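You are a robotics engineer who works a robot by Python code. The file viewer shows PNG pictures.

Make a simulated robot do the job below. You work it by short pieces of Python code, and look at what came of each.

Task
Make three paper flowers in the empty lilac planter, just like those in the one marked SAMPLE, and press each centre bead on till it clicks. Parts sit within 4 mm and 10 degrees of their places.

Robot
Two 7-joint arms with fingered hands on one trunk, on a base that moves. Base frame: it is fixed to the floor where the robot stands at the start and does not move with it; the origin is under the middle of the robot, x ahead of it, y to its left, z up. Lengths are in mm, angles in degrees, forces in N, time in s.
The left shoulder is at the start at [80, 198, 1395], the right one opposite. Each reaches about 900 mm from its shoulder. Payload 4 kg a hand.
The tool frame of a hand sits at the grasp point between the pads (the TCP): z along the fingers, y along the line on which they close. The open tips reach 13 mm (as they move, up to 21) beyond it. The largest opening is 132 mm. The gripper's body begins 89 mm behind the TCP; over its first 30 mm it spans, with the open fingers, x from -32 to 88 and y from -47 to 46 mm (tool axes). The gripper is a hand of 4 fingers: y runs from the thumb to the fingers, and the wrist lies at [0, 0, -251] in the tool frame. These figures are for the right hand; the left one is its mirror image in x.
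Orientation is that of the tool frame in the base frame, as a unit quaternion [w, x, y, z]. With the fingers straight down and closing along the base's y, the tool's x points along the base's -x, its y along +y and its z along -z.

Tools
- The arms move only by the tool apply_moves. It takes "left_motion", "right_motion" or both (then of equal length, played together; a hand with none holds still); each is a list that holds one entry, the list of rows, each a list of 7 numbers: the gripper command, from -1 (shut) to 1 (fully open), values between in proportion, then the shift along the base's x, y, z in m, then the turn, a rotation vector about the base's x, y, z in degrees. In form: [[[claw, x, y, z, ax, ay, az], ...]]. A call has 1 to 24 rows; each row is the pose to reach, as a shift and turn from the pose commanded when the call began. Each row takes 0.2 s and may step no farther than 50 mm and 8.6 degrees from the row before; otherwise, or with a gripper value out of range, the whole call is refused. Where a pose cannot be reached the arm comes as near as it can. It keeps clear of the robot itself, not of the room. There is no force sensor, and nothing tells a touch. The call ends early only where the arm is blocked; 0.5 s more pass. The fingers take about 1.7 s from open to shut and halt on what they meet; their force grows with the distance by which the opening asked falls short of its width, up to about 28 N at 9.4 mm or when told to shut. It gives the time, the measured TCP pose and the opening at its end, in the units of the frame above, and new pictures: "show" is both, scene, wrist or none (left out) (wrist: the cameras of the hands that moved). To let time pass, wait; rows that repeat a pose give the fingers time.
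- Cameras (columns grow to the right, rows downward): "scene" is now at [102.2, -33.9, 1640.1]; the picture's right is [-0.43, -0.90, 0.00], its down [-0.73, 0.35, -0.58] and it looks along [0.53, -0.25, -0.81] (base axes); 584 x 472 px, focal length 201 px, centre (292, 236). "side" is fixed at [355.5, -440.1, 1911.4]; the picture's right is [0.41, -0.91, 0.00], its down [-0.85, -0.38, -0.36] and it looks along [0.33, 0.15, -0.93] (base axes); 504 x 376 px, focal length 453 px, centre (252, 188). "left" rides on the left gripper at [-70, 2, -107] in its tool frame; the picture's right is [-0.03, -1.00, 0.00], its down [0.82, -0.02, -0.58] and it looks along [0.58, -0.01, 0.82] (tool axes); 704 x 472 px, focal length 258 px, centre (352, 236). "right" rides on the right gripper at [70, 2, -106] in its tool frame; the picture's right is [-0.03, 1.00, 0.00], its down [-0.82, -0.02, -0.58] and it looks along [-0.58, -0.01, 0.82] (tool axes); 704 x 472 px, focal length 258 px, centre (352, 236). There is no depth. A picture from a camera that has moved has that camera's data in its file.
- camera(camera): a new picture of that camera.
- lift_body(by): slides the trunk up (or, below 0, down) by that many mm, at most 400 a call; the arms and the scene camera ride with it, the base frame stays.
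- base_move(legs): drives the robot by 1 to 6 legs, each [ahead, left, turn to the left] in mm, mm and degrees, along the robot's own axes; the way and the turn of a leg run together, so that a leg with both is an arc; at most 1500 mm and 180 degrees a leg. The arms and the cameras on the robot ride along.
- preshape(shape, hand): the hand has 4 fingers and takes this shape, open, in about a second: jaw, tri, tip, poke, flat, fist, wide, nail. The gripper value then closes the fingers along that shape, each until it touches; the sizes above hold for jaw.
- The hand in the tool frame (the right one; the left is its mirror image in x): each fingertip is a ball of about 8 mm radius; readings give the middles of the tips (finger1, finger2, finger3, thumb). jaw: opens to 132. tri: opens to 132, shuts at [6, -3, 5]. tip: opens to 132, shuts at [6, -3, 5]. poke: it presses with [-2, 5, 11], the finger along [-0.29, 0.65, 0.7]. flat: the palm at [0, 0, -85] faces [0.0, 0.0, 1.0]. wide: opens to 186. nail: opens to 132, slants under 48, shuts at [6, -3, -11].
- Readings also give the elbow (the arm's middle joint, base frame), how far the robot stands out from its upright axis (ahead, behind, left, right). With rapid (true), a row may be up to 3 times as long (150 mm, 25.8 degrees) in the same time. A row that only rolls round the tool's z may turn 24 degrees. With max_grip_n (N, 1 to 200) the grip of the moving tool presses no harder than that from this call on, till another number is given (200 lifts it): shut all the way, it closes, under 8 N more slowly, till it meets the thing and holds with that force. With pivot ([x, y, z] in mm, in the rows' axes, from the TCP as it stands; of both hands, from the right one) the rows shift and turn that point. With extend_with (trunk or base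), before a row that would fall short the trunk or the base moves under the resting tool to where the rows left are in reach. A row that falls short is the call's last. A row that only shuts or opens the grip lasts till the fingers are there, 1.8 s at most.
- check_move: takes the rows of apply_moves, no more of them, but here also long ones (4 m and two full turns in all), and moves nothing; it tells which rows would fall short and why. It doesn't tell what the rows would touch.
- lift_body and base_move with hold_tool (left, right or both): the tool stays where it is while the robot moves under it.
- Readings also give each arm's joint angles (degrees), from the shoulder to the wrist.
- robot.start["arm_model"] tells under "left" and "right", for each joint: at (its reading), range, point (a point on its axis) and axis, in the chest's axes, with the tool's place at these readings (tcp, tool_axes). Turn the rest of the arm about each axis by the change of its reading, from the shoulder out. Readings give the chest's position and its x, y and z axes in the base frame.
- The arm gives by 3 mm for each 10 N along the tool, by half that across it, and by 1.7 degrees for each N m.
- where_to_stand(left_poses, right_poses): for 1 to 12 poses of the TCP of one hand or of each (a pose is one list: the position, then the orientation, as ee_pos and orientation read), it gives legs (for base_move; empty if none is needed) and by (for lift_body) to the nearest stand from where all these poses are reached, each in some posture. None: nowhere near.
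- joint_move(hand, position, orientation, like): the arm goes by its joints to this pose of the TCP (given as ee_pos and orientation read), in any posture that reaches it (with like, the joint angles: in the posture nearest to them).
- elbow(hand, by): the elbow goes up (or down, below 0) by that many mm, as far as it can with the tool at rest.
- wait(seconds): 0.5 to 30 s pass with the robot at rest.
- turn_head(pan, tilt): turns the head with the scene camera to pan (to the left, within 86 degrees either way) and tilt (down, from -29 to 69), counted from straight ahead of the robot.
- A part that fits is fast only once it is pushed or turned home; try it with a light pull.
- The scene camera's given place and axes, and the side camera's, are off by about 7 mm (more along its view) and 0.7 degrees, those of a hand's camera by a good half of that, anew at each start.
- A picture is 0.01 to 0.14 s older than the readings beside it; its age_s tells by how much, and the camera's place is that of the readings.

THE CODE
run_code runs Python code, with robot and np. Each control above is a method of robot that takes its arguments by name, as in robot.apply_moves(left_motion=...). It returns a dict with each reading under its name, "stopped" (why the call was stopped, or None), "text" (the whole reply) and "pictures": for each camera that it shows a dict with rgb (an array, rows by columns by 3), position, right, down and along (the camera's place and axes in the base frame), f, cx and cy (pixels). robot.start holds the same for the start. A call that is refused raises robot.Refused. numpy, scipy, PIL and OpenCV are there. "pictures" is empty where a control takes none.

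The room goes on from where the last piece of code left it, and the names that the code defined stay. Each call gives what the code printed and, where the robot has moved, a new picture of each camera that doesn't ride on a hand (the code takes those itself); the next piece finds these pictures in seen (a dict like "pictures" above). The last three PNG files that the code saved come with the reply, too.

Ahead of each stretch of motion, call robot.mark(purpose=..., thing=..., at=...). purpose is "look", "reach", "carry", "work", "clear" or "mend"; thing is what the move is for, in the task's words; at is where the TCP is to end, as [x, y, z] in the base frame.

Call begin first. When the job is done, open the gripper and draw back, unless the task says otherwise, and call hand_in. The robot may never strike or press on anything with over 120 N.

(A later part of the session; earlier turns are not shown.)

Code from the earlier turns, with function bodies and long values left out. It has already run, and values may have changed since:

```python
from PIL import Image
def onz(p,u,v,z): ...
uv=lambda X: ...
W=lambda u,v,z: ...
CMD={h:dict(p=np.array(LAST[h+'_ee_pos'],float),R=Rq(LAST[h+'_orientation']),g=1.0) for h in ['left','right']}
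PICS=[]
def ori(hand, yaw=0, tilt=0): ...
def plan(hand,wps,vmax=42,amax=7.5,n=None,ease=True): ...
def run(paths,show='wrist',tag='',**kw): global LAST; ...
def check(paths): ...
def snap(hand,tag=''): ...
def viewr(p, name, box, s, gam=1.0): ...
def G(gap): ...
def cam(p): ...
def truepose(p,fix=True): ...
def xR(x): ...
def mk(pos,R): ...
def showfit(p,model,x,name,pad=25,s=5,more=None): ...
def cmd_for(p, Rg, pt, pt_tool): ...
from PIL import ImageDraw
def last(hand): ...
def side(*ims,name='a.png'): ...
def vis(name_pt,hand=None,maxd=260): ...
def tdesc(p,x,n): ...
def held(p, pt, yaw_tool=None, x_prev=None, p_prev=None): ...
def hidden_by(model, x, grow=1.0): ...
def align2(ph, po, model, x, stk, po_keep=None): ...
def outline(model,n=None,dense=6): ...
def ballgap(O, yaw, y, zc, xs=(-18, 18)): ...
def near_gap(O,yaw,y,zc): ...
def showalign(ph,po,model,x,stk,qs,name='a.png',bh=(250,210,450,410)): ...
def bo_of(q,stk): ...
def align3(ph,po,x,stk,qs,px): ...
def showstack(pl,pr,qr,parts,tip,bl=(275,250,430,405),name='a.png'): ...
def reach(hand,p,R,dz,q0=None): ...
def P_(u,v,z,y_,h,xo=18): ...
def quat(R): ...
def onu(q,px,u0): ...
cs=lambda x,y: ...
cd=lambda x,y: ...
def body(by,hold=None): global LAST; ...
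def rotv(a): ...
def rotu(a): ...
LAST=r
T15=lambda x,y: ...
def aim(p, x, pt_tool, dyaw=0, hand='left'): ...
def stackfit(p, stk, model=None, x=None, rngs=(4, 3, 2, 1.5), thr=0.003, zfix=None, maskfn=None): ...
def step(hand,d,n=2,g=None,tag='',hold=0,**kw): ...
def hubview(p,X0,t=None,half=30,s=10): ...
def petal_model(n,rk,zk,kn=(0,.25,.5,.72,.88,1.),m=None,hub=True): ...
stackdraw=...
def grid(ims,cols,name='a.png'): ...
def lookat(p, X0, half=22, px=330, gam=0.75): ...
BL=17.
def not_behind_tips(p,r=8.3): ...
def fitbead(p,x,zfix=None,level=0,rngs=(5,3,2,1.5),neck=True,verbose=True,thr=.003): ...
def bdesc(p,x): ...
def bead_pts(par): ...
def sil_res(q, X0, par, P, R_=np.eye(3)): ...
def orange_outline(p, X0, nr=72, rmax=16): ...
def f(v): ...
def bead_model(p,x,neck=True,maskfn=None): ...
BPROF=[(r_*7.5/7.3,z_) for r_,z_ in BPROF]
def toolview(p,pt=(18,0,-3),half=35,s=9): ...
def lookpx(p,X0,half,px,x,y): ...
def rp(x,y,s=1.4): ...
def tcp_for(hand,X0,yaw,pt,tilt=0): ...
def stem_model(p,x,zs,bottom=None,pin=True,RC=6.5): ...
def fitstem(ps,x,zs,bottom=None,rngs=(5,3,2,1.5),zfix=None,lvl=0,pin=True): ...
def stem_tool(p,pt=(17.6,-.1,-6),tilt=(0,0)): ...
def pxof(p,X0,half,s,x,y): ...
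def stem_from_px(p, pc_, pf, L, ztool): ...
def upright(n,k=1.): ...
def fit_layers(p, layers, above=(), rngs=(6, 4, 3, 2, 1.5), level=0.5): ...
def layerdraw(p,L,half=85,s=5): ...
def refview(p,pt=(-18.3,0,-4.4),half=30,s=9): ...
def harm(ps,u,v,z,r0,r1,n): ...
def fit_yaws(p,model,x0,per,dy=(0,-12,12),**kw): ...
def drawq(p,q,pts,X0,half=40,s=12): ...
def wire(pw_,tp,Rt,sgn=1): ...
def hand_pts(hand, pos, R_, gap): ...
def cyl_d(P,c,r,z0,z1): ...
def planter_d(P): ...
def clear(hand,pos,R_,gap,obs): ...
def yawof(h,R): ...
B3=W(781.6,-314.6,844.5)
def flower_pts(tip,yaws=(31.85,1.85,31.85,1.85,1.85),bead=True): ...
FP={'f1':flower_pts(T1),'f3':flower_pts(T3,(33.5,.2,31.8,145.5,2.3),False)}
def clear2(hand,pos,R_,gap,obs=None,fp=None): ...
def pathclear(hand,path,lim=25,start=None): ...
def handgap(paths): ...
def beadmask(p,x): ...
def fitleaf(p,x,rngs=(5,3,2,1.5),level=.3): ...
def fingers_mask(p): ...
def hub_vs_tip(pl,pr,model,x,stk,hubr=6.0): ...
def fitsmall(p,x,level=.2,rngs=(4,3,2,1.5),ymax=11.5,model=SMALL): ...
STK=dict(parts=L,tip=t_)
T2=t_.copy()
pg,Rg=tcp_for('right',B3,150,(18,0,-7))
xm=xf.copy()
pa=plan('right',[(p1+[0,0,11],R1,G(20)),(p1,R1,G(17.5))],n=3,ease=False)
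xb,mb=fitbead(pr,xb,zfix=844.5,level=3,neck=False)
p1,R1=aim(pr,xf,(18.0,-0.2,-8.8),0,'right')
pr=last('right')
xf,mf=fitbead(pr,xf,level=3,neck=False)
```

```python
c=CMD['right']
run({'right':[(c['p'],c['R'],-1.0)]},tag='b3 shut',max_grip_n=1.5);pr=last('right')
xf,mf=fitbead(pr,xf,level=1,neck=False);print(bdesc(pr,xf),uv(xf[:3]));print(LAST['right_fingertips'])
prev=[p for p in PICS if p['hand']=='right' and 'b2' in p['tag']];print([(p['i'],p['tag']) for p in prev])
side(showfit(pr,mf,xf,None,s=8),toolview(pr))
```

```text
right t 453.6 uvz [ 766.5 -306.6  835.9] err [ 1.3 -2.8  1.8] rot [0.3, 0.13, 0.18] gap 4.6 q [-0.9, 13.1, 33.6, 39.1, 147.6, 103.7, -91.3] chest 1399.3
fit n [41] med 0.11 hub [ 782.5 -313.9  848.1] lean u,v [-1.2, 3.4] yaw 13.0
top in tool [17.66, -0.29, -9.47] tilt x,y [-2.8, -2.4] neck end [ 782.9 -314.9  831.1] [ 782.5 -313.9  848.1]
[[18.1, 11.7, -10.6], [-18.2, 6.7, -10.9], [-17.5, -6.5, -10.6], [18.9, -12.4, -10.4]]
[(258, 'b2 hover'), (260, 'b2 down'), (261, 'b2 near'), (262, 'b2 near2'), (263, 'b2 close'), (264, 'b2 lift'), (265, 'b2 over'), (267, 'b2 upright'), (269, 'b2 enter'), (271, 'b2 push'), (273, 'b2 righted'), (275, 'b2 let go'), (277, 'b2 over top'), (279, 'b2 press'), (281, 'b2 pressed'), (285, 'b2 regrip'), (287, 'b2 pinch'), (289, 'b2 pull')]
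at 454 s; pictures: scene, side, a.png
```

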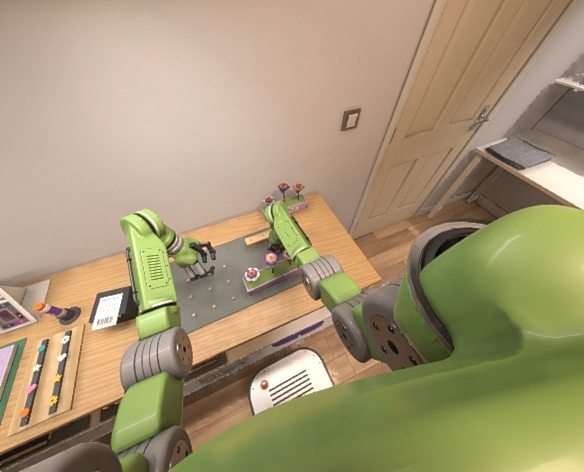

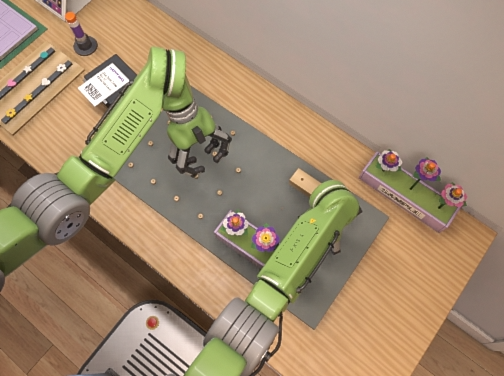

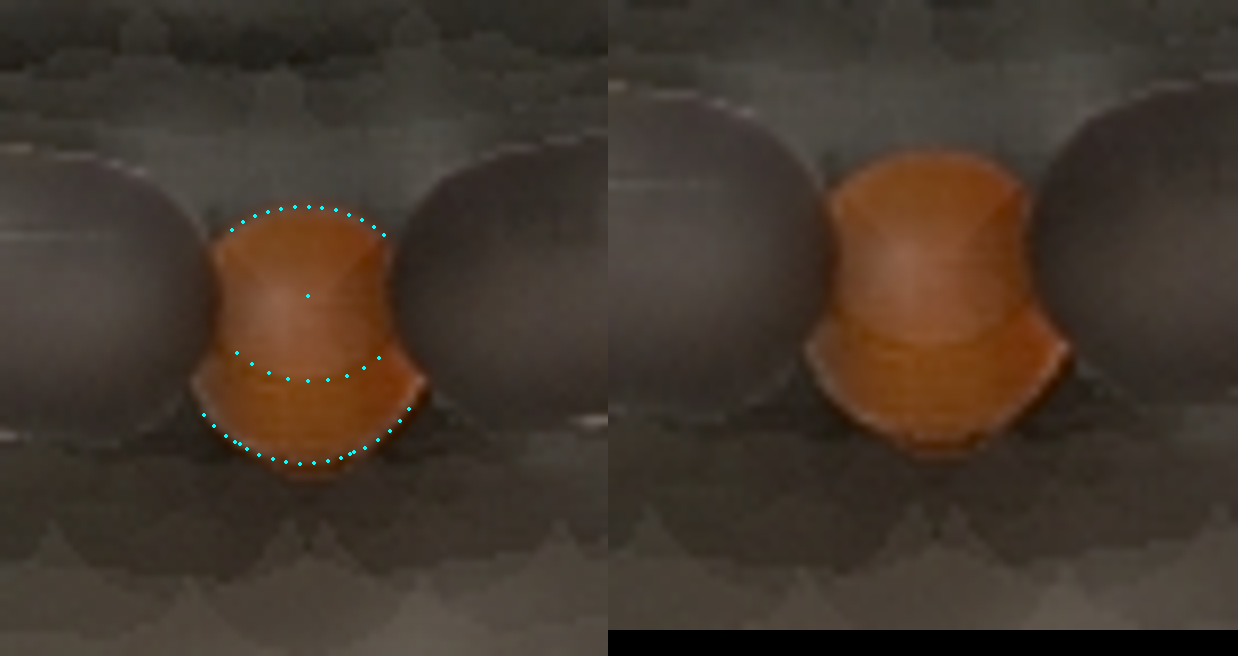

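```python
robot.mark(purpose='carry',thing='centre bead',at=np.round(T2+[0,0,12]).tolist())
pc=pr;step('right',np.array([0,0,22.]),n=3,tag='b3 lift');pr=last('right')
xf,mf=fitbead(pr,held(pr,None,x_prev=xf,p_prev=pc),level=.3,neck=True);print(bdesc(pr,xf),uv(xf[:3]));print(LAST['right_fingertips'])
side(showfit(pr,mf,xf,None,s=8),toolview(pr),toolview(PICS[264]))
```

```text
right t 454.8 uvz [ 766.2 -305.4  859.7] err [ 1.  -1.5  3.6] rot [0.3, 0.13, 0.18] gap 4.5 q [-1.0, 10.6, 37.9, 41.0, 145.2, 108.7, -93.6] chest 1399.2
fit n [47] med 0.22 hub [ 780.4 -314.1  869.1] lean u,v [-0.6, -3.7] yaw 13.0
top in tool [17.87, 0.46, -8.88] tilt x,y [1.2, 3.5] neck end [ 780.6 -313.   852.1] [ 780.4 -314.1  869.1]
[[18.1, 11.7, -10.6], [-18.4, 8.4, -10.5], [-17.5, -6.5, -10.6], [19.2, -11.7, -10.1]]
at 455 s; pictures: scene, side, a.png
```

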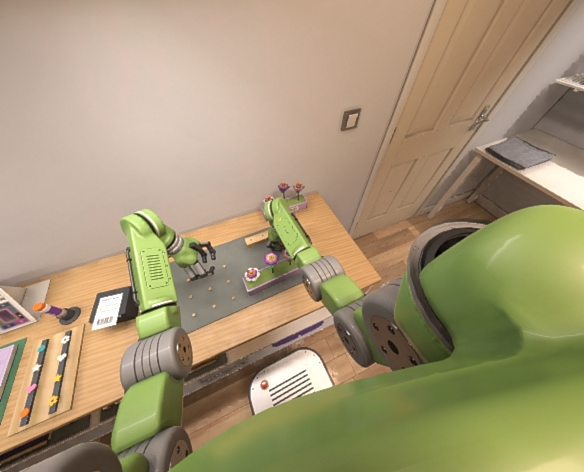

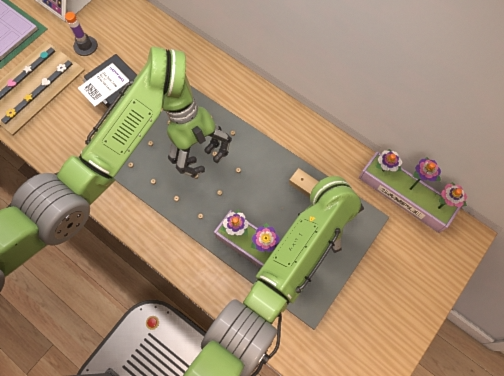

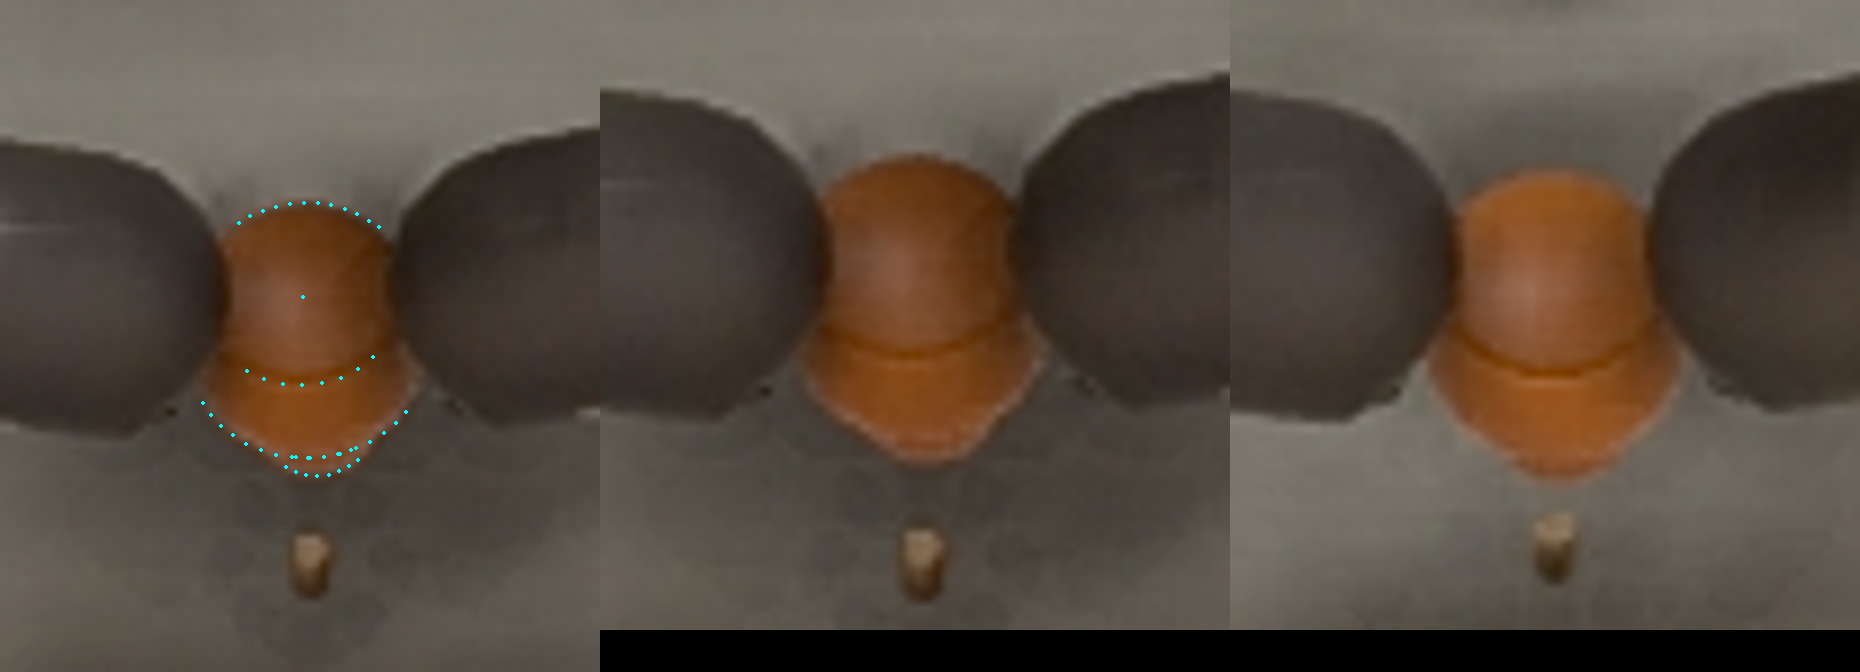

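```python
tp,Rt=truepose(pr);neck_t=Rt.T@(xf[:3]-BL*xR(xf)[:,2]-tp);print(neck_t)
# lean the tool so that the bead's axis lies half way to the stem's lean; keep yaw
Rg=Rt.copy()
p1,R1=cmd_for(pr,Rg,T2+[0,0,11],neck_t);print(uv(p1))
c=CMD['right'];u0=uv(c['p'])
wps=[(W(u0[0]-3,u0[1]+2,975),None,-1),(W(722,-274,1042),R1,-1),(W(uv(p1)[0]+18,uv(p1)[1]-12,p1[2]+9),R1,-1),(p1,R1,-1)]
pa=plan('right',wps,vmax=36);print(len(pa),[np.round(uv(a[0])).tolist() for a in pa]);pathclear('right',pa,60);handgap({'right':pa});check({'right':pa})
```

```text
[17.5 -0.6  8.1]
[ 638.5 -220.  1024.7]
10 [[765.0, -304.0, 878.0], [765.0, -303.0, 913.0], [764.0, -303.0, 946.0], [762.0, -302.0, 977.0], [751.0, -294.0, 1011.0], [731.0, -280.0, 1039.0], [708.0, -265.0, 1041.0], [678.0, -246.0, 1038.0], [650.0, -228.0, 1031.0], [638.0, -220.0, 1025.0]]
right {'rack': (42.4, 0.25), 'stem2': (14.7, 10), 'lv2': (26.7, 10), 'pin2': (38.1, 0.25), 'top2': (17.7, 10), 'planter': (24.7, 0.25), 'f3': (29.9, 0.75)}
hand gap [193, 191, 183, 180, 174, 165, 156, 147, 137, 129]
10 rows: every row is in reach
right fingertips at the last pose, as now bent (base frame): [[579.0, -380.0, 1038.0], [555.0, -353.0, 1039.0], [565.0, -342.0, 1039.0], [596.0, -364.0, 1038.0]]
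at 455 s; pictures: scene, side
```

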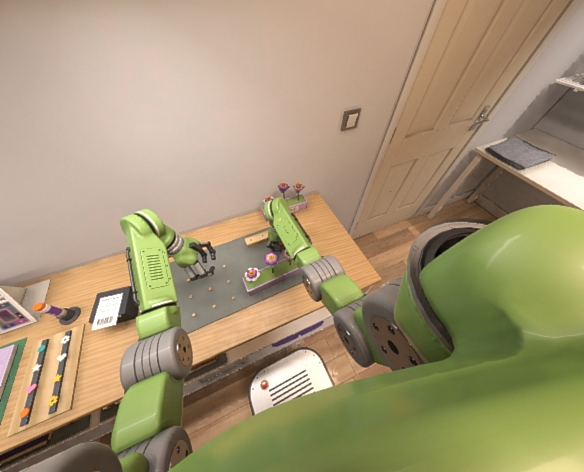

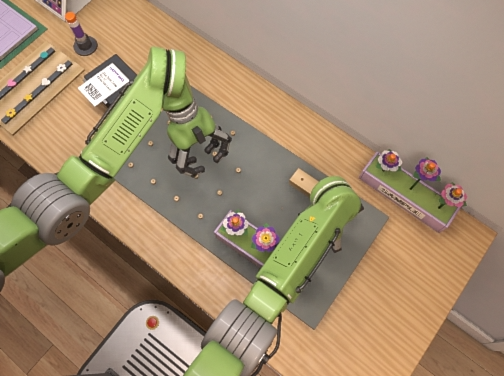

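```python
pc=pr;xc=xf.copy()
run({'right':pa},tag='b3 over');pr=last('right');pl=snap('left','b3 over L')
xf,mf=fitbead(pr,held(pr,None,x_prev=xc,p_prev=pc),level=.3,neck=True);print(bdesc(pr,xf),uv(xf[:3]))
tR=stackfit(pr,STK,maskfn=beadmask(pr,xf))
side(showfit(pr,mf,xf,None,s=7),stackdraw(pr,STK,tR,half=70,s=4),lookat(pl,T2+[0,0,8],25,600))
```

```text
right t 457.3 uvz [ 641.4 -220.7 1028. ] err [ 2.9 -0.7  3.3] rot [0.15, 0.06, 0.18] gap 0.0 q [-14.5, -28.2, 84.5, 57.8, 117.2, 151.2, -107.9] chest 1400.2
fit n [17] med 0.58 hub [ 653.2 -230.4 1032.6] lean u,v [1.3, -4.1] yaw 13.2
top in tool [14.62, 1.2, -3.94] tilt x,y [3.1, 2.9] neck end [ 652.8 -229.2 1015.6] [ 653.2 -230.4 1032.6]
  stack right tip [654.43, -230.44, 1009.16] inl 328 / 443
at 457 s; pictures: scene, side, a.png
```

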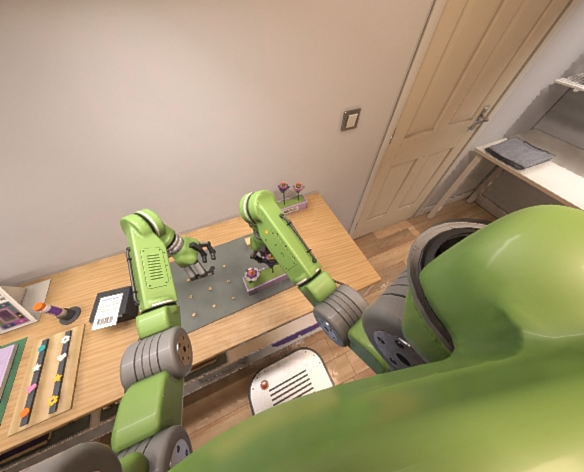

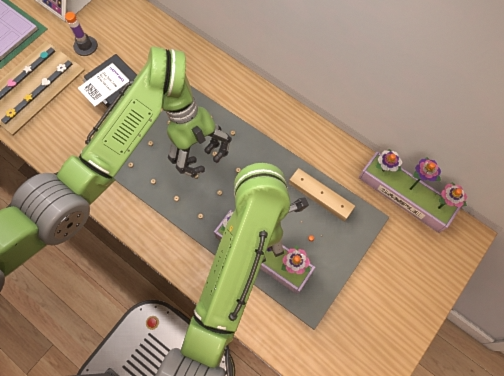

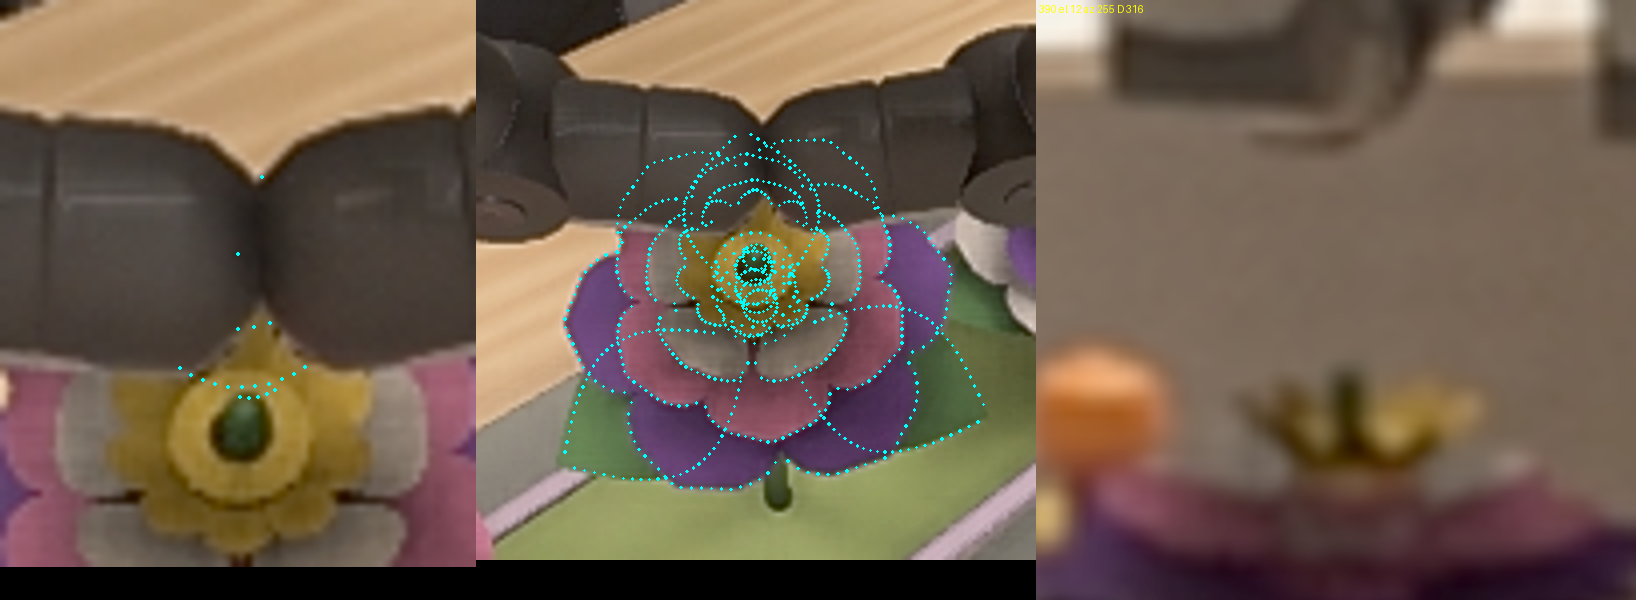

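```python
ps=seen['side'];a=ps['rgb'][200:280,270:360]
im1=Image.fromarray(a).resize((900,800),Image.BICUBIC)
print({k:(v if k!='rgb' else None) for k,v in ps.items()})
side(im1,Image.fromarray(pl['rgb']),name='a.png')
side(Image.fromarray(pr['rgb']).resize((1408,944),Image.BICUBIC),name='b.png')
print(BPROF)
```

```text
{'position': array([ 355.5, -440.1, 1911.4]), 'right': array([ 0.4, -0.9,  0. ]), 'down': array([-0.9, -0.4, -0.4]), 'along': array([ 0.3,  0.1, -0.9]), 'f': 452.7, 'cx': 252.0, 'cy': 188.0, 'age_s': 0.041, 'rgb': None}
[(6.267123287671233, 0), (7.191780821917808, -2.05), (7.5, -4.1), (7.191780821917808, -6.15), (6.267123287671233, -8.2)]
at 457 s; pictures: a.png, b.png
```

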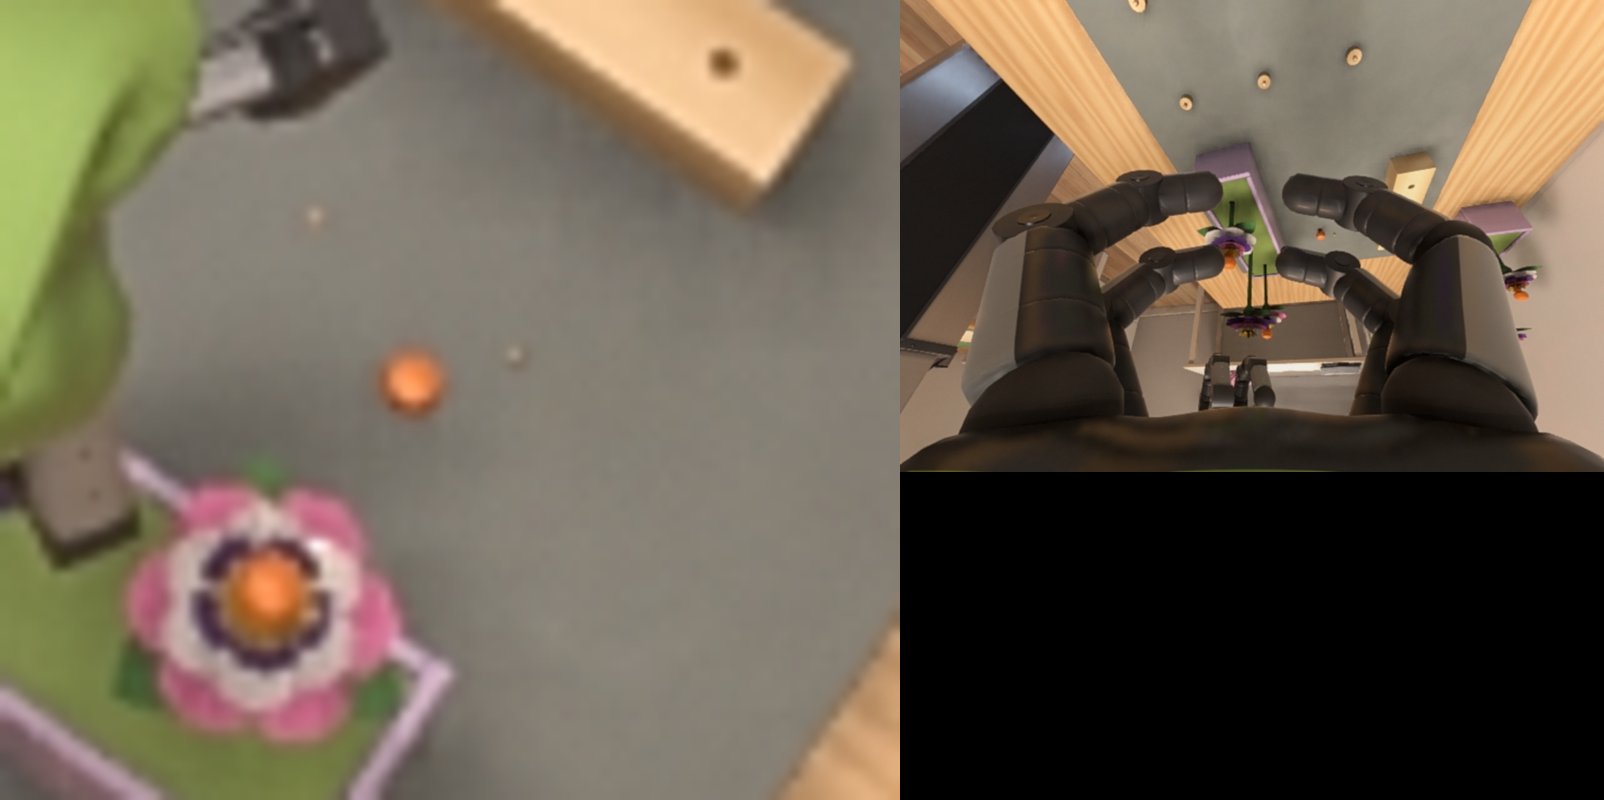

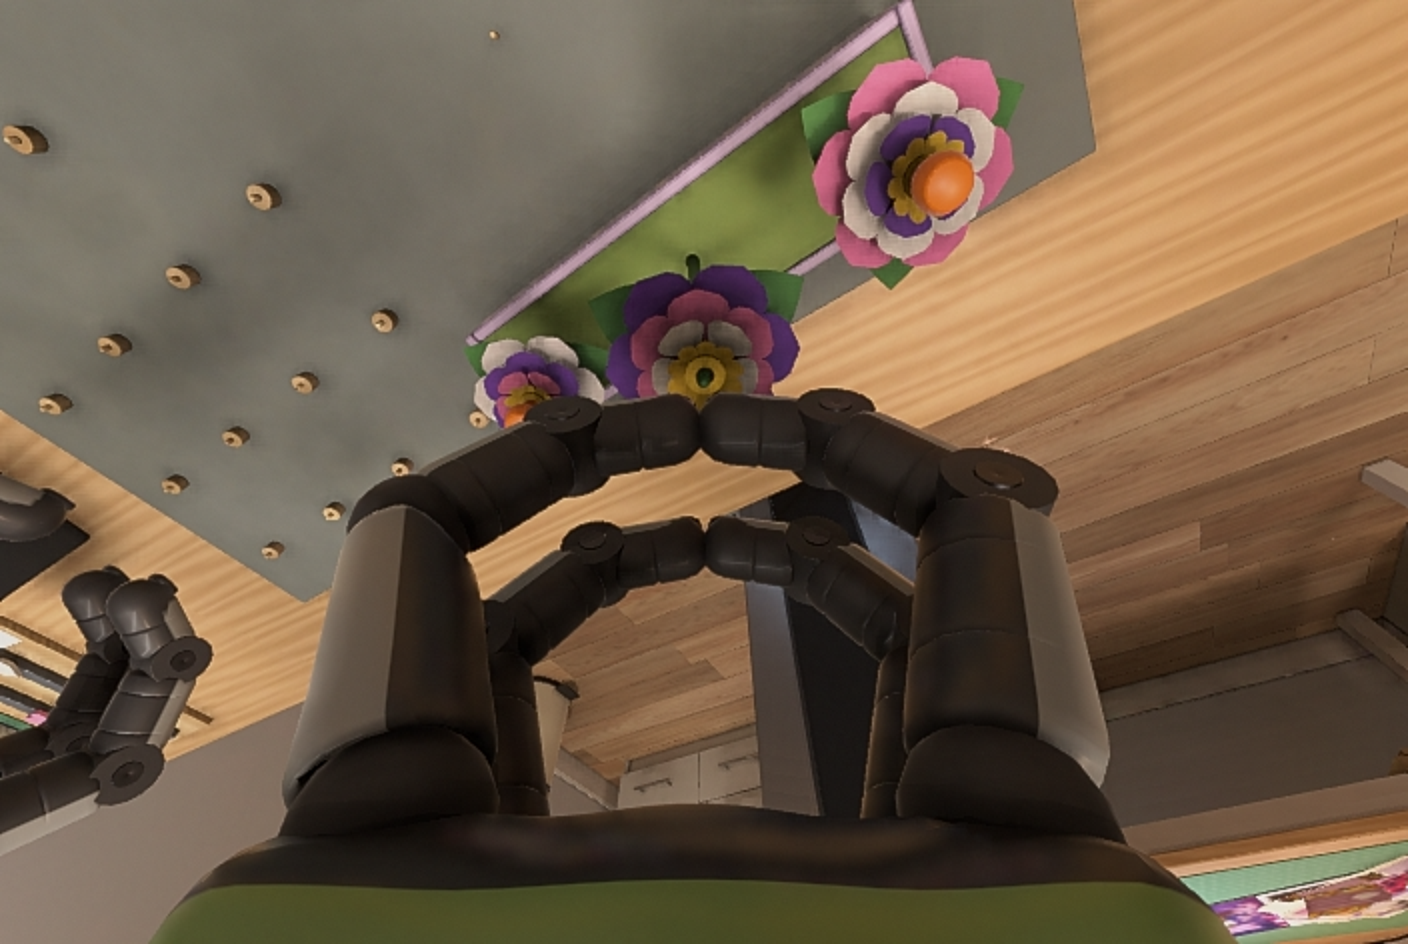

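```python
ls=[pl]+[snap('left','bead on mat') for _ in range(3)]
# side camera pose, corrected using the known peg at B3
def sray(u,v):
    d=ps['along']+(u-ps['cx'])/ps['f']*ps['right']+(v-ps['cy'])/ps['f']*ps['down'];return ps['position'],d/np.linalg.norm(d)
def son(u,v,z):
    o,d=sray(u,v);return o+d*(z-o[2])/d[2]
peg=son(270+51.5,200+35.6,832);bd=son(270+41.2,200+38.2,838)
print(uv(peg),uv(bd));Bq=W(781.9,-313.5,838)+(bd-peg)*[1,1,0];print(uv(Bq))
avg=dict(ls[0]);avg['rgb']=np.mean([p['rgb'] for p in ls],0).astype(np.uint8)
side(lookat(avg,Bq,30,700,.7),lookat(avg,Bq,14,700,.7))
```

```text
[ 778.7 -311.4  832. ] [ 756.3 -295.2  838. ]
[ 759.5 -297.3  838. ]
at 457 s; pictures: a.png
```

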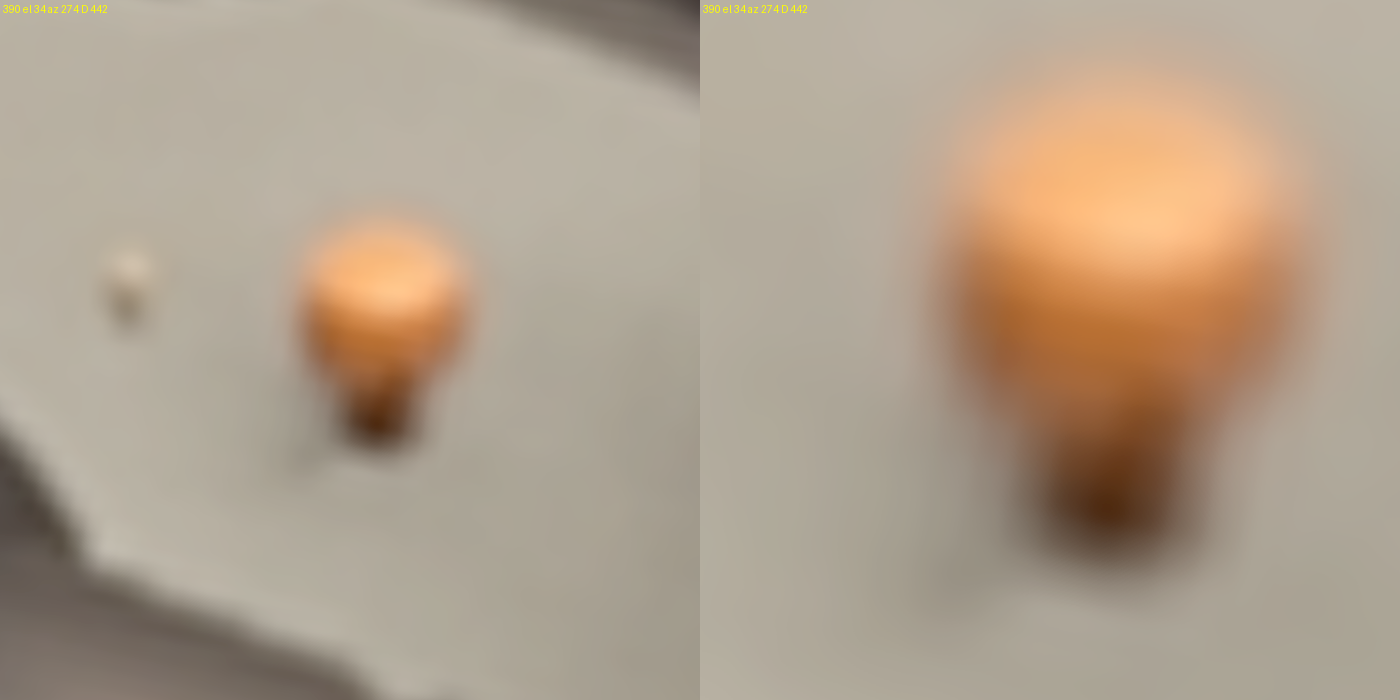

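```python
L=[p for p in PICS if p['hand']=='right' and any(k in p['tag'] for k in('b1','bead','b3'))]
print([(p['i'],p['tag']) for p in L])
for i in [262,263,264,265,267,269]+[p['i'] for p in L]:
    p=PICS[i];print(i,p['tag'],p['tips'][0].tolist(),p['tips'][3].tolist(),np.round(uv(p['tp']),1).tolist())
```

```text
[(142, 'b1 hover'), (144, 'b1 down'), (145, 'b1 near'), (146, 'b1 close'), (147, 'b1 lift'), (148, 'b1 over'), (152, 'b1 upright'), (154, 'b1 enter'), (156, 'b1 push'), (158, 'b1 let go'), (160, 'b1 press'), (162, 'b1 regrip'), (164, 'b1 pinch'), (166, 'b1 pull'), (384, 'b3 hover'), (385, 'b3 down'), (386, 'b3 trim'), (387, 'b3 shut'), (388, 'b3 lift'), (389, 'b3 over')]
262 b2 near2 [18.2, 15.5, -9.4] [18.5, -15.2, -11.0] [767.9, -242.4, 836.7]
263 b2 close [18.8, 11.4, -9.5] [19.0, -13.2, -10.2] [767.8, -242.5, 836.6]
264 b2 lift [18.8, 11.4, -9.5] [19.0, -13.2, -10.2] [768.5, -243.1, 858.0]
265 b2 over [18.8, 11.4, -9.5] [19.1, -12.0, -10.8] [646.9, -292.1, 998.6]
267 b2 upright [18.8, 11.4, -9.5] [19.1, -12.0, -10.8] [647.0, -290.3, 990.5]
269 b2 enter [18.8, 11.4, -9.5] [19.1, -12.0, -10.8] [645.7, -291.6, 987.9]
142 b1 hover [17.9, 19.3, -11.2] [17.9, -19.8, -11.1] [776.6, -177.2, 858.2]
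144 b1 down [17.6, 18.9, -10.8] [17.4, -19.0, -10.7] [774.1, -177.9, 840.6]
145 b1 near [18.0, 13.6, -10.9] [18.0, -15.2, -10.1] [775.2, -177.3, 837.6]
146 b1 close [18.0, 12.2, -9.6] [17.8, -12.2, -9.7] [776.0, -177.9, 837.8]
147 b1 lift [18.0, 12.2, -9.6] [17.8, -12.2, -9.7] [774.0, -176.7, 842.8]
148 b1 over [18.0, 12.2, -9.6] [17.6, -12.3, -11.0] [649.5, -129.7, 965.4]
152 b1 upright [18.0, 12.2, -9.6] [17.6, -12.3, -11.0] [649.2, -129.1, 967.5]
154 b1 enter [18.0, 12.2, -9.6] [17.6, -12.3, -11.0] [650.7, -129.2, 961.9]
156 b1 push [18.0, 12.2, -9.6] [17.6, -12.3, -11.0] [649.3, -129.6, 957.6]
158 b1 let go [17.6, 19.1, -10.7] [18.1, -18.4, -10.7] [651.3, -129.4, 965.8]
160 b1 press [18.2, 4.9, -11.9] [18.4, -4.8, -11.5] [649.4, -128.3, 959.1]
162 b1 regrip [17.8, 17.0, -11.4] [18.8, -15.8, -10.1] [649.2, -130.7, 955.4]
164 b1 pinch [17.6, 12.2, -11.2] [18.2, -12.1, -11.0] [649.6, -128.7, 957.2]
166 b1 pull [18.4, 9.4, -12.1] [18.3, -9.9, -11.4] [649.6, -127.5, 958.9]
384 b3 hover [17.5, 17.9, -10.5] [18.6, -17.6, -11.3] [768.1, -305.9, 860.9]
385 b3 down [17.9, 15.6, -10.9] [17.0, -16.0, -10.6] [764.9, -306.0, 836.8]
386 b3 trim [17.9, 15.6, -10.9] [18.7, -17.3, -10.0] [767.5, -305.1, 837.1]
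387 b3 shut [18.1, 11.7, -10.6] [18.9, -12.4, -10.4] [766.5, -306.6, 835.9]
388 b3 lift [18.1, 11.7, -10.6] [19.2, -11.7, -10.1] [766.2, -305.4, 859.7]
389 b3 over [17.7, 7.5, -11.3] [18.5, -7.3, -11.1] [641.4, -220.7, 1028.0]
at 457 s; pictures: none, as the robot has not moved
```

```python
ids=[146,147,148,152,263,264,265,267,387,388,164,287]
ims=[]
for i in ids:
    p=PICS[i];im=toolview(p,(18,0,-5),30,8).convert('RGB');ImageDraw.Draw(im).text((4,4),f"{i} {p['tag']}",fill=(255,255,0));ims.append(im)
grid(ims,4)
for i in [147,148,152,264,265,267,388]:
    p=PICS[i];tp,Rt=truepose(p);x0=mk(tp+Rt@np.array([18,0,-8.6]),np.eye(3))
    x_,m_=fitbead(p,x0,level=.3,neck=True,verbose=False);print(i,bdesc(p,x_))
```

```text
147 top in tool [18.69, 0.17, -8.62] tilt x,y [1.8, -3.0] neck end [ 779.6 -194.1  835.5]
148 top in tool [17.93, -0.65, -6.57] tilt x,y [-2.4, -9.4] neck end [ 653.9 -147.2  955.7]
152 top in tool [17.38, -1.09, -5.36] tilt x,y [-2.9, -12.0] neck end [ 654.8 -148.1  956.1]
264 top in tool [18.47, 0.21, -8.19] tilt x,y [0.8, 2.2] neck end [ 781.7 -253.8  850.8]
265 top in tool [18.69, -0.01, -8.12] tilt x,y [-0.7, 2.8] neck end [ 662.5 -303.4  988.3]
267 top in tool [19.36, 0.11, -9.34] tilt x,y [-0.2, 4.6] neck end [ 662.4 -303.   984.3]
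388 top in tool [17.85, 0.42, -8.85] tilt x,y [1.1, 3.3] neck end [ 780.6 -313.   852.1]
at 457 s; pictures: a.png
```

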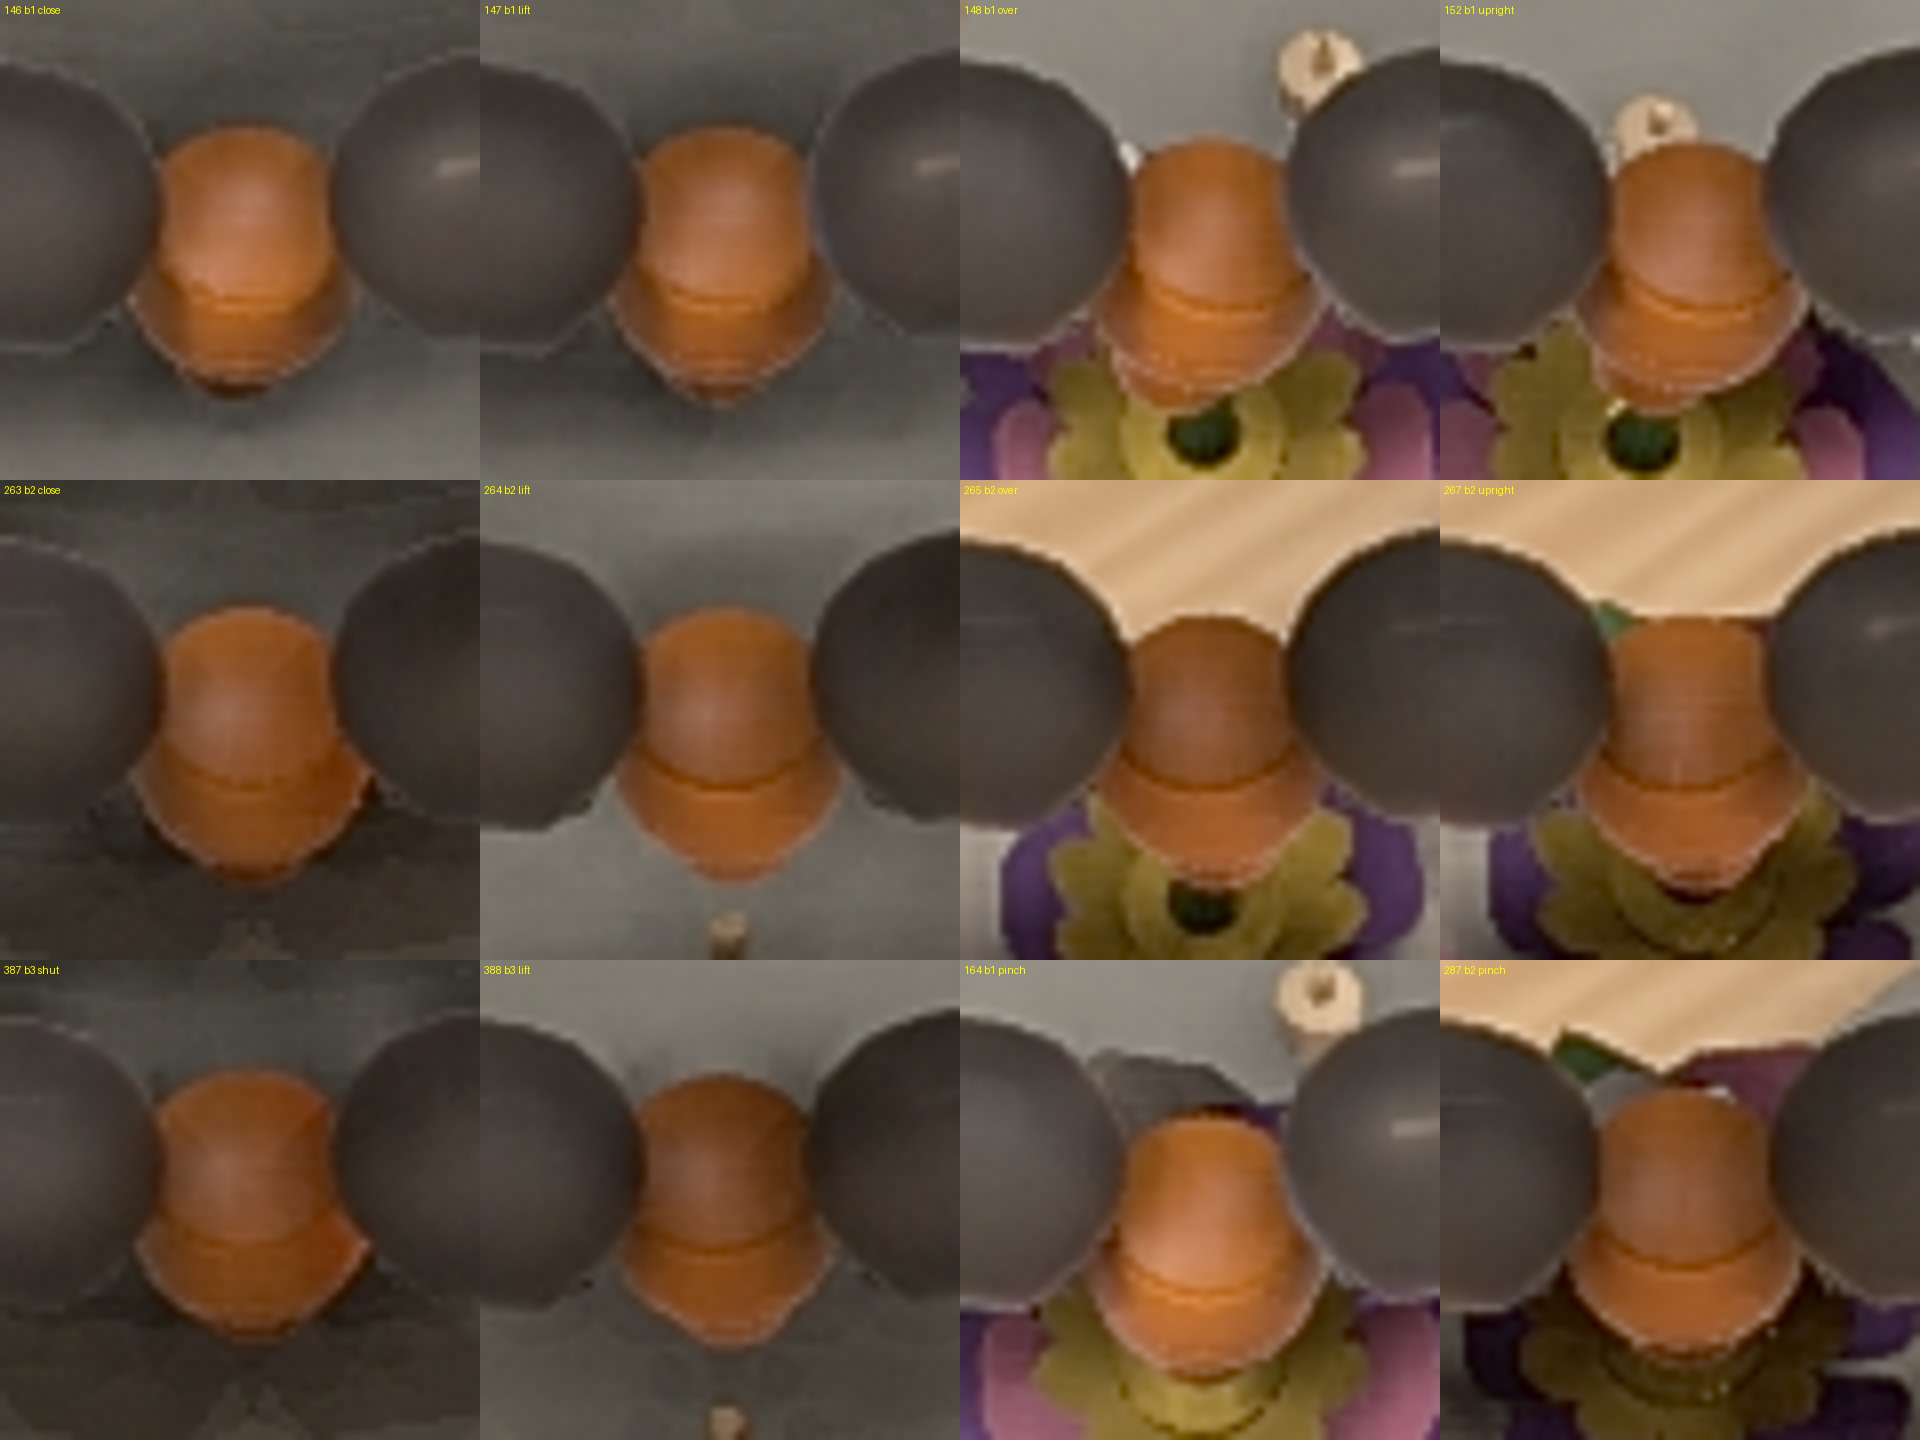

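```python
# bead from the left picture + side camera
q1=lookpx(avg,Bq,30,700,384,300);q0=lookpx(avg,Bq,30,700,128,290)
Bl=onz(cam(avg),*q1,840);Pl=onz(cam(avg),*q0,830);print(uv(Bl),uv(Pl))
bd=son(270+41.2,200+38.2,841);peg=son(270+51.5,200+35.6,831);Bs=W(781.9,-313.5,844.5)+(bd-peg)*[1,1,0];print(uv(Bs))
FP['f2']=np.vstack([m[0]@xR(x_).T+x_[:3]+T2-STK['tip'] for m,x_ in STK['parts']])
B4=W(756.5,-297,844.5)
for px_ in(18.5,-18):
    for yaw in range(-60,230,15):
        pg,Rg=tcp_for('right',B4,yaw,(px_,0,-8));o={}
        for dz in(0,20,40,70,100,130):
            for k,v in clear2('right',pg+[0,0,dz],Rg,21).items():
                k='rack' if k.startswith('rack') else k;o[k]=min(o.get(k,1e9),v)
        print(px_,yaw,{k:v for k,v in o.items() if v<25})
```

```text
[ 756.9 -302.3  840. ] [ 781.  -317.6  830. ]
[ 758.4 -297.5  844.5]
18.5 -60 {'rack': 18.5, 'lv2': 15.9, 'pin2': 22.7, 'planter': -2.5, 'f3': 9.7}
18.5 -45 {'rack': 18.5, 'lv2': 15.2, 'pin2': 16.1, 'planter': 6.1, 'f3': 14.0, 'f2': 23.7}
18.5 -30 {'rack': 23.8, 'lv2': 17.8, 'pin2': 13.5, 'planter': 21.5, 'f3': 0.8}
18.5 -15 {'lv2': 14.2, 'pin2': 15.9, 'f3': -1.7, 'f2': 23.3}
18.5 0 {'lv2': 19.4, 'pin2': 14.4, 'f3': 0.2}
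18.5 15 {'pin2': 10.2, 'f3': 0.2}
18.5 30 {'rack': 23.1, 'pin2': 7.0, 'planter': 21.7, 'f3': -1.5}
18.5 45 {'rack': 19.3, 'lv2': 14.7, 'pin2': 9.0, 'planter': 8.5, 'f3': 9.8}
18.5 60 {'rack': 17.6, 'lv2': 12.0, 'pin2': 16.1, 'planter': -1.0, 'f3': 13.3, 'f2': 21.3}
18.5 75 {'rack': 21.8, 'lv2': 5.5, 'pin2': 8.7, 'planter': -6.0, 'f3': -3.1, 'f2': 15.7}
18.5 90 {'lv2': 2.6, 'pin2': 7.1, 'top2': 23.9, 'planter': -8.7, 'f3': -8.0, 'f2': 12.0}
18.5 105 {'lv2': 11.3, 'pin2': 10.4, 'planter': -10.9, 'f3': -4.4, 'f2': 18.6}
18.5 120 {'lv2': 24.9, 'pin2': 14.7, 'planter': -14.7, 'f3': -7.8}
18.5 135 {'pin2': 15.6, 'planter': -13.9, 'f3': -9.5}
18.5 150 {'pin2': 13.5, 'planter': -10.9, 'f3': 1.2}
18.5 165 {'pin2': 16.4, 'planter': 0.9, 'f3': 11.3}
18.5 180 {'lv2': 19.2, 'pin2': 23.1, 'planter': 15.3, 'f3': 16.2}
18.5 195 {'lv2': 6.0, 'planter': 2.2, 'f3': 11.3, 'f2': 16.0}
18.5 210 {'lv2': 2.4, 'top2': 23.8, 'planter': -9.1, 'f3': 3.3, 'f2': 11.9}
18.5 225 {'lv2': 10.6, 'planter': -13.0, 'f3': -4.5, 'f2': 18.2}
-18 -60 {'lv2': -5.9, 'pin2': 14.5, 'top2': 14.1, 'planter': -14.4, 'f3': -7.9, 'f2': 1.7}
-18 -45 {'stem2': 10.9, 'lv2': -13.5, 'pin2': 15.9, 'top2': -1.1, 'planter': -13.6, 'f3': -9.3, 'f2': -3.1}
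-18 -30 {'stem2': 13.9, 'lv2': -13.5, 'pin2': 13.5, 'top2': 2.1, 'planter': -10.9, 'f3': 0.7, 'f2': -2.0}
-18 -15 {'stem2': 14.6, 'lv2': -13.5, 'pin2': 16.2, 'top2': 2.9, 'planter': 1.4, 'f3': -2.8, 'f2': -1.3}
-18 0 {'lv2': 5.9, 'pin2': 22.7, 'planter': 15.8, 'f3': -2.9, 'f2': 8.3}
-18 15 {'lv2': 6.4, 'planter': 2.7, 'f3': -4.0, 'f2': 16.4}
-18 30 {'lv2': 2.6, 'top2': 23.9, 'planter': -8.7, 'f3': -3.3, 'f2': 12.1}
-18 45 {'lv2': 10.5, 'planter': -12.7, 'f3': -4.2, 'f2': 18.2}
-18 60 {'lv2': 12.1, 'planter': -14.6, 'f3': -9.3, 'f2': 21.3}
-18 75 {'lv2': 18.4, 'planter': -12.1, 'f3': -7.2}
-18 90 {'planter': -9.9, 'f3': -7.8}
-18 105 {'rack': 20.3, 'planter': -7.2, 'f3': -2.5}
-18 120 {'rack': 18.6, 'pin2': 22.3, 'planter': -2.7, 'f3': 9.3}
-18 135 {'rack': 18.8, 'pin2': 15.9, 'planter': 5.7, 'f3': 23.6}
-18 150 {'rack': 24.1, 'pin2': 13.5, 'planter': 21.0}
-18 165 {'pin2': 16.2}
-18 180 {'pin2': 14.2}
-18 195 {'pin2': 10.2}
-18 210 {'rack': 23.5, 'lv2': 24.6, 'pin2': 7.2, 'planter': 21.3}
-18 225 {'rack': 19.5, 'lv2': 14.5, 'pin2': 9.3, 'planter': 8.1, 'f2': 24.9}
at 457 s; pictures: none, as the robot has not moved
```

```python
B4=W(758.1,-297.8,844.5)
for yaw in(177,180,183):
    pg,Rg=tcp_for('right',B4,yaw,(18.6,0,-8));print(yaw,{k:v for k,v in clear2('right',pg,Rg,19).items() if v<30})
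pg,Rg=tcp_for('right',B4,180,(18.6,0,-8))
eo=W(2,-.8,3.3)  # the arm's usual offset here
ph=pg+[0,0,22]-eo;uh=uv(ph)
wps=[(W(700,-262,1040),ori('right',168),G(10)),(W(uh[0]+6,uh[1]+3,1015),Rg,G(22)),(W(uh[0]+5,uh[1],940),Rg,G(22)),(ph,Rg,G(22))]
pa=plan('right',wps);print(len(pa),[np.round(uv(a[0])).tolist() for a in pa]);pathclear('right',pa,60);handgap({'right':pa});check({'right':pa})
```

```text
177 {'lv2': 24.6, 'pin2': 20.7, 'planter': 14.1, 'f3': 17.4}
180 {'lv2': 23.4, 'pin2': 22.1, 'planter': 16.8, 'f3': 17.7}
183 {'lv2': 22.6, 'pin2': 23.6, 'planter': 15.2, 'f3': 17.5}
9 [[653.0, -230.0, 1033.0], [678.0, -246.0, 1039.0], [703.0, -264.0, 1040.0], [736.0, -288.0, 1026.0], [744.0, -295.0, 1001.0], [743.0, -297.0, 956.0], [741.0, -297.0, 914.0], [739.0, -297.0, 873.0], [737.0, -297.0, 855.0]]
right {'stem2': (16.9, 0.25), 'lv2': (21.3, 9), 'pin2': (37.5, 9), 'top2': (19.9, 0.25), 'planter': (14.8, 9), 'f3': (15.4, 9), 'f2': (21.1, 0.25)}
hand gap [138, 147, 153, 163, 165, 166, 175, 192, 194]
9 rows: every row is in reach
right fingertips at the last pose, as now bent (base frame): [[669.0, -468.0, 869.0], [634.0, -459.0, 868.0], [637.0, -447.0, 868.0], [673.0, -454.0, 869.0]]
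at 457 s; pictures: scene, side
```

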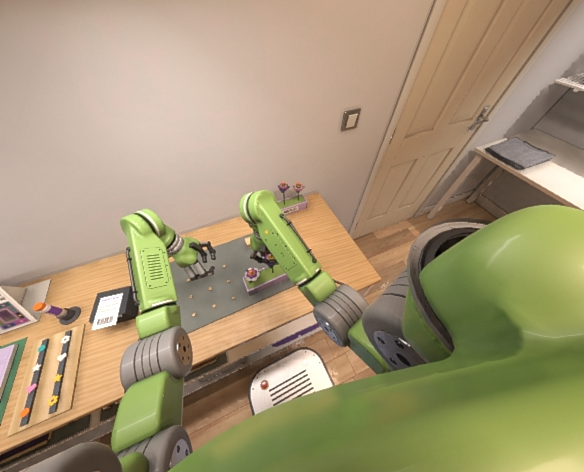

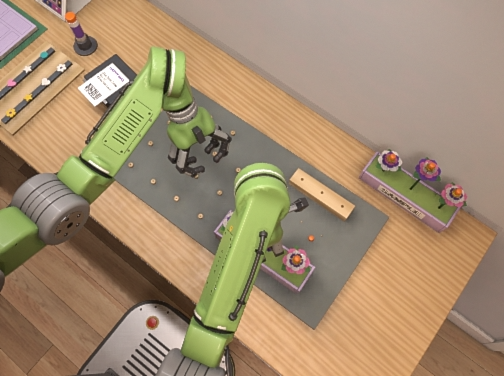

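```python
robot.mark(purpose='mend',thing='centre bead',at=np.round(pg).tolist())
run({'right':pa},tag='b3r hover',max_grip_n=200);pr=last('right')
xb,mb=fitbead(pr,mk(B4,np.eye(3)),zfix=844.5,level=3,neck=False);print(bdesc(pr,xb),uv(xb[:3]))
xf,mf=fitbead(pr,xb,level=3,neck=False);print(bdesc(pr,xf),uv(xf[:3]))
side(showfit(pr,mb,xb,None,s=8),viewr(pr,None,(150,100,550,420),2,.7))
```

```text
right t 459.6 uvz [ 735.8 -299.5  860.4] err [-1.7 -2.5  5.2] rot [0.13, 0.1, 0.14] gap 20.0 q [-1.9, 0.8, 48.3, 40.6, 145.0, 109.1, -123.0] chest 1400.5
fit n [72] med 0.33 hub [ 757.  -297.3  844.4] lean u,v [-0.0, 0.0] yaw 12.9
top in tool [19.96, -1.9, 16.14] tilt x,y [-0.1, 0.0] neck end [ 757.  -297.3  827.4] [ 757.  -297.3  844.4]
fit n [71] med 0.35 hub [ 756.1 -297.2  842.3] lean u,v [-0.0, 0.0] yaw 12.9
top in tool [19.06, -1.99, 18.26] tilt x,y [-0.1, -0.0] neck end [ 756.1 -297.2  825.3] [ 756.1 -297.2  842.3]
at 460 s; pictures: scene, side, a.png
```

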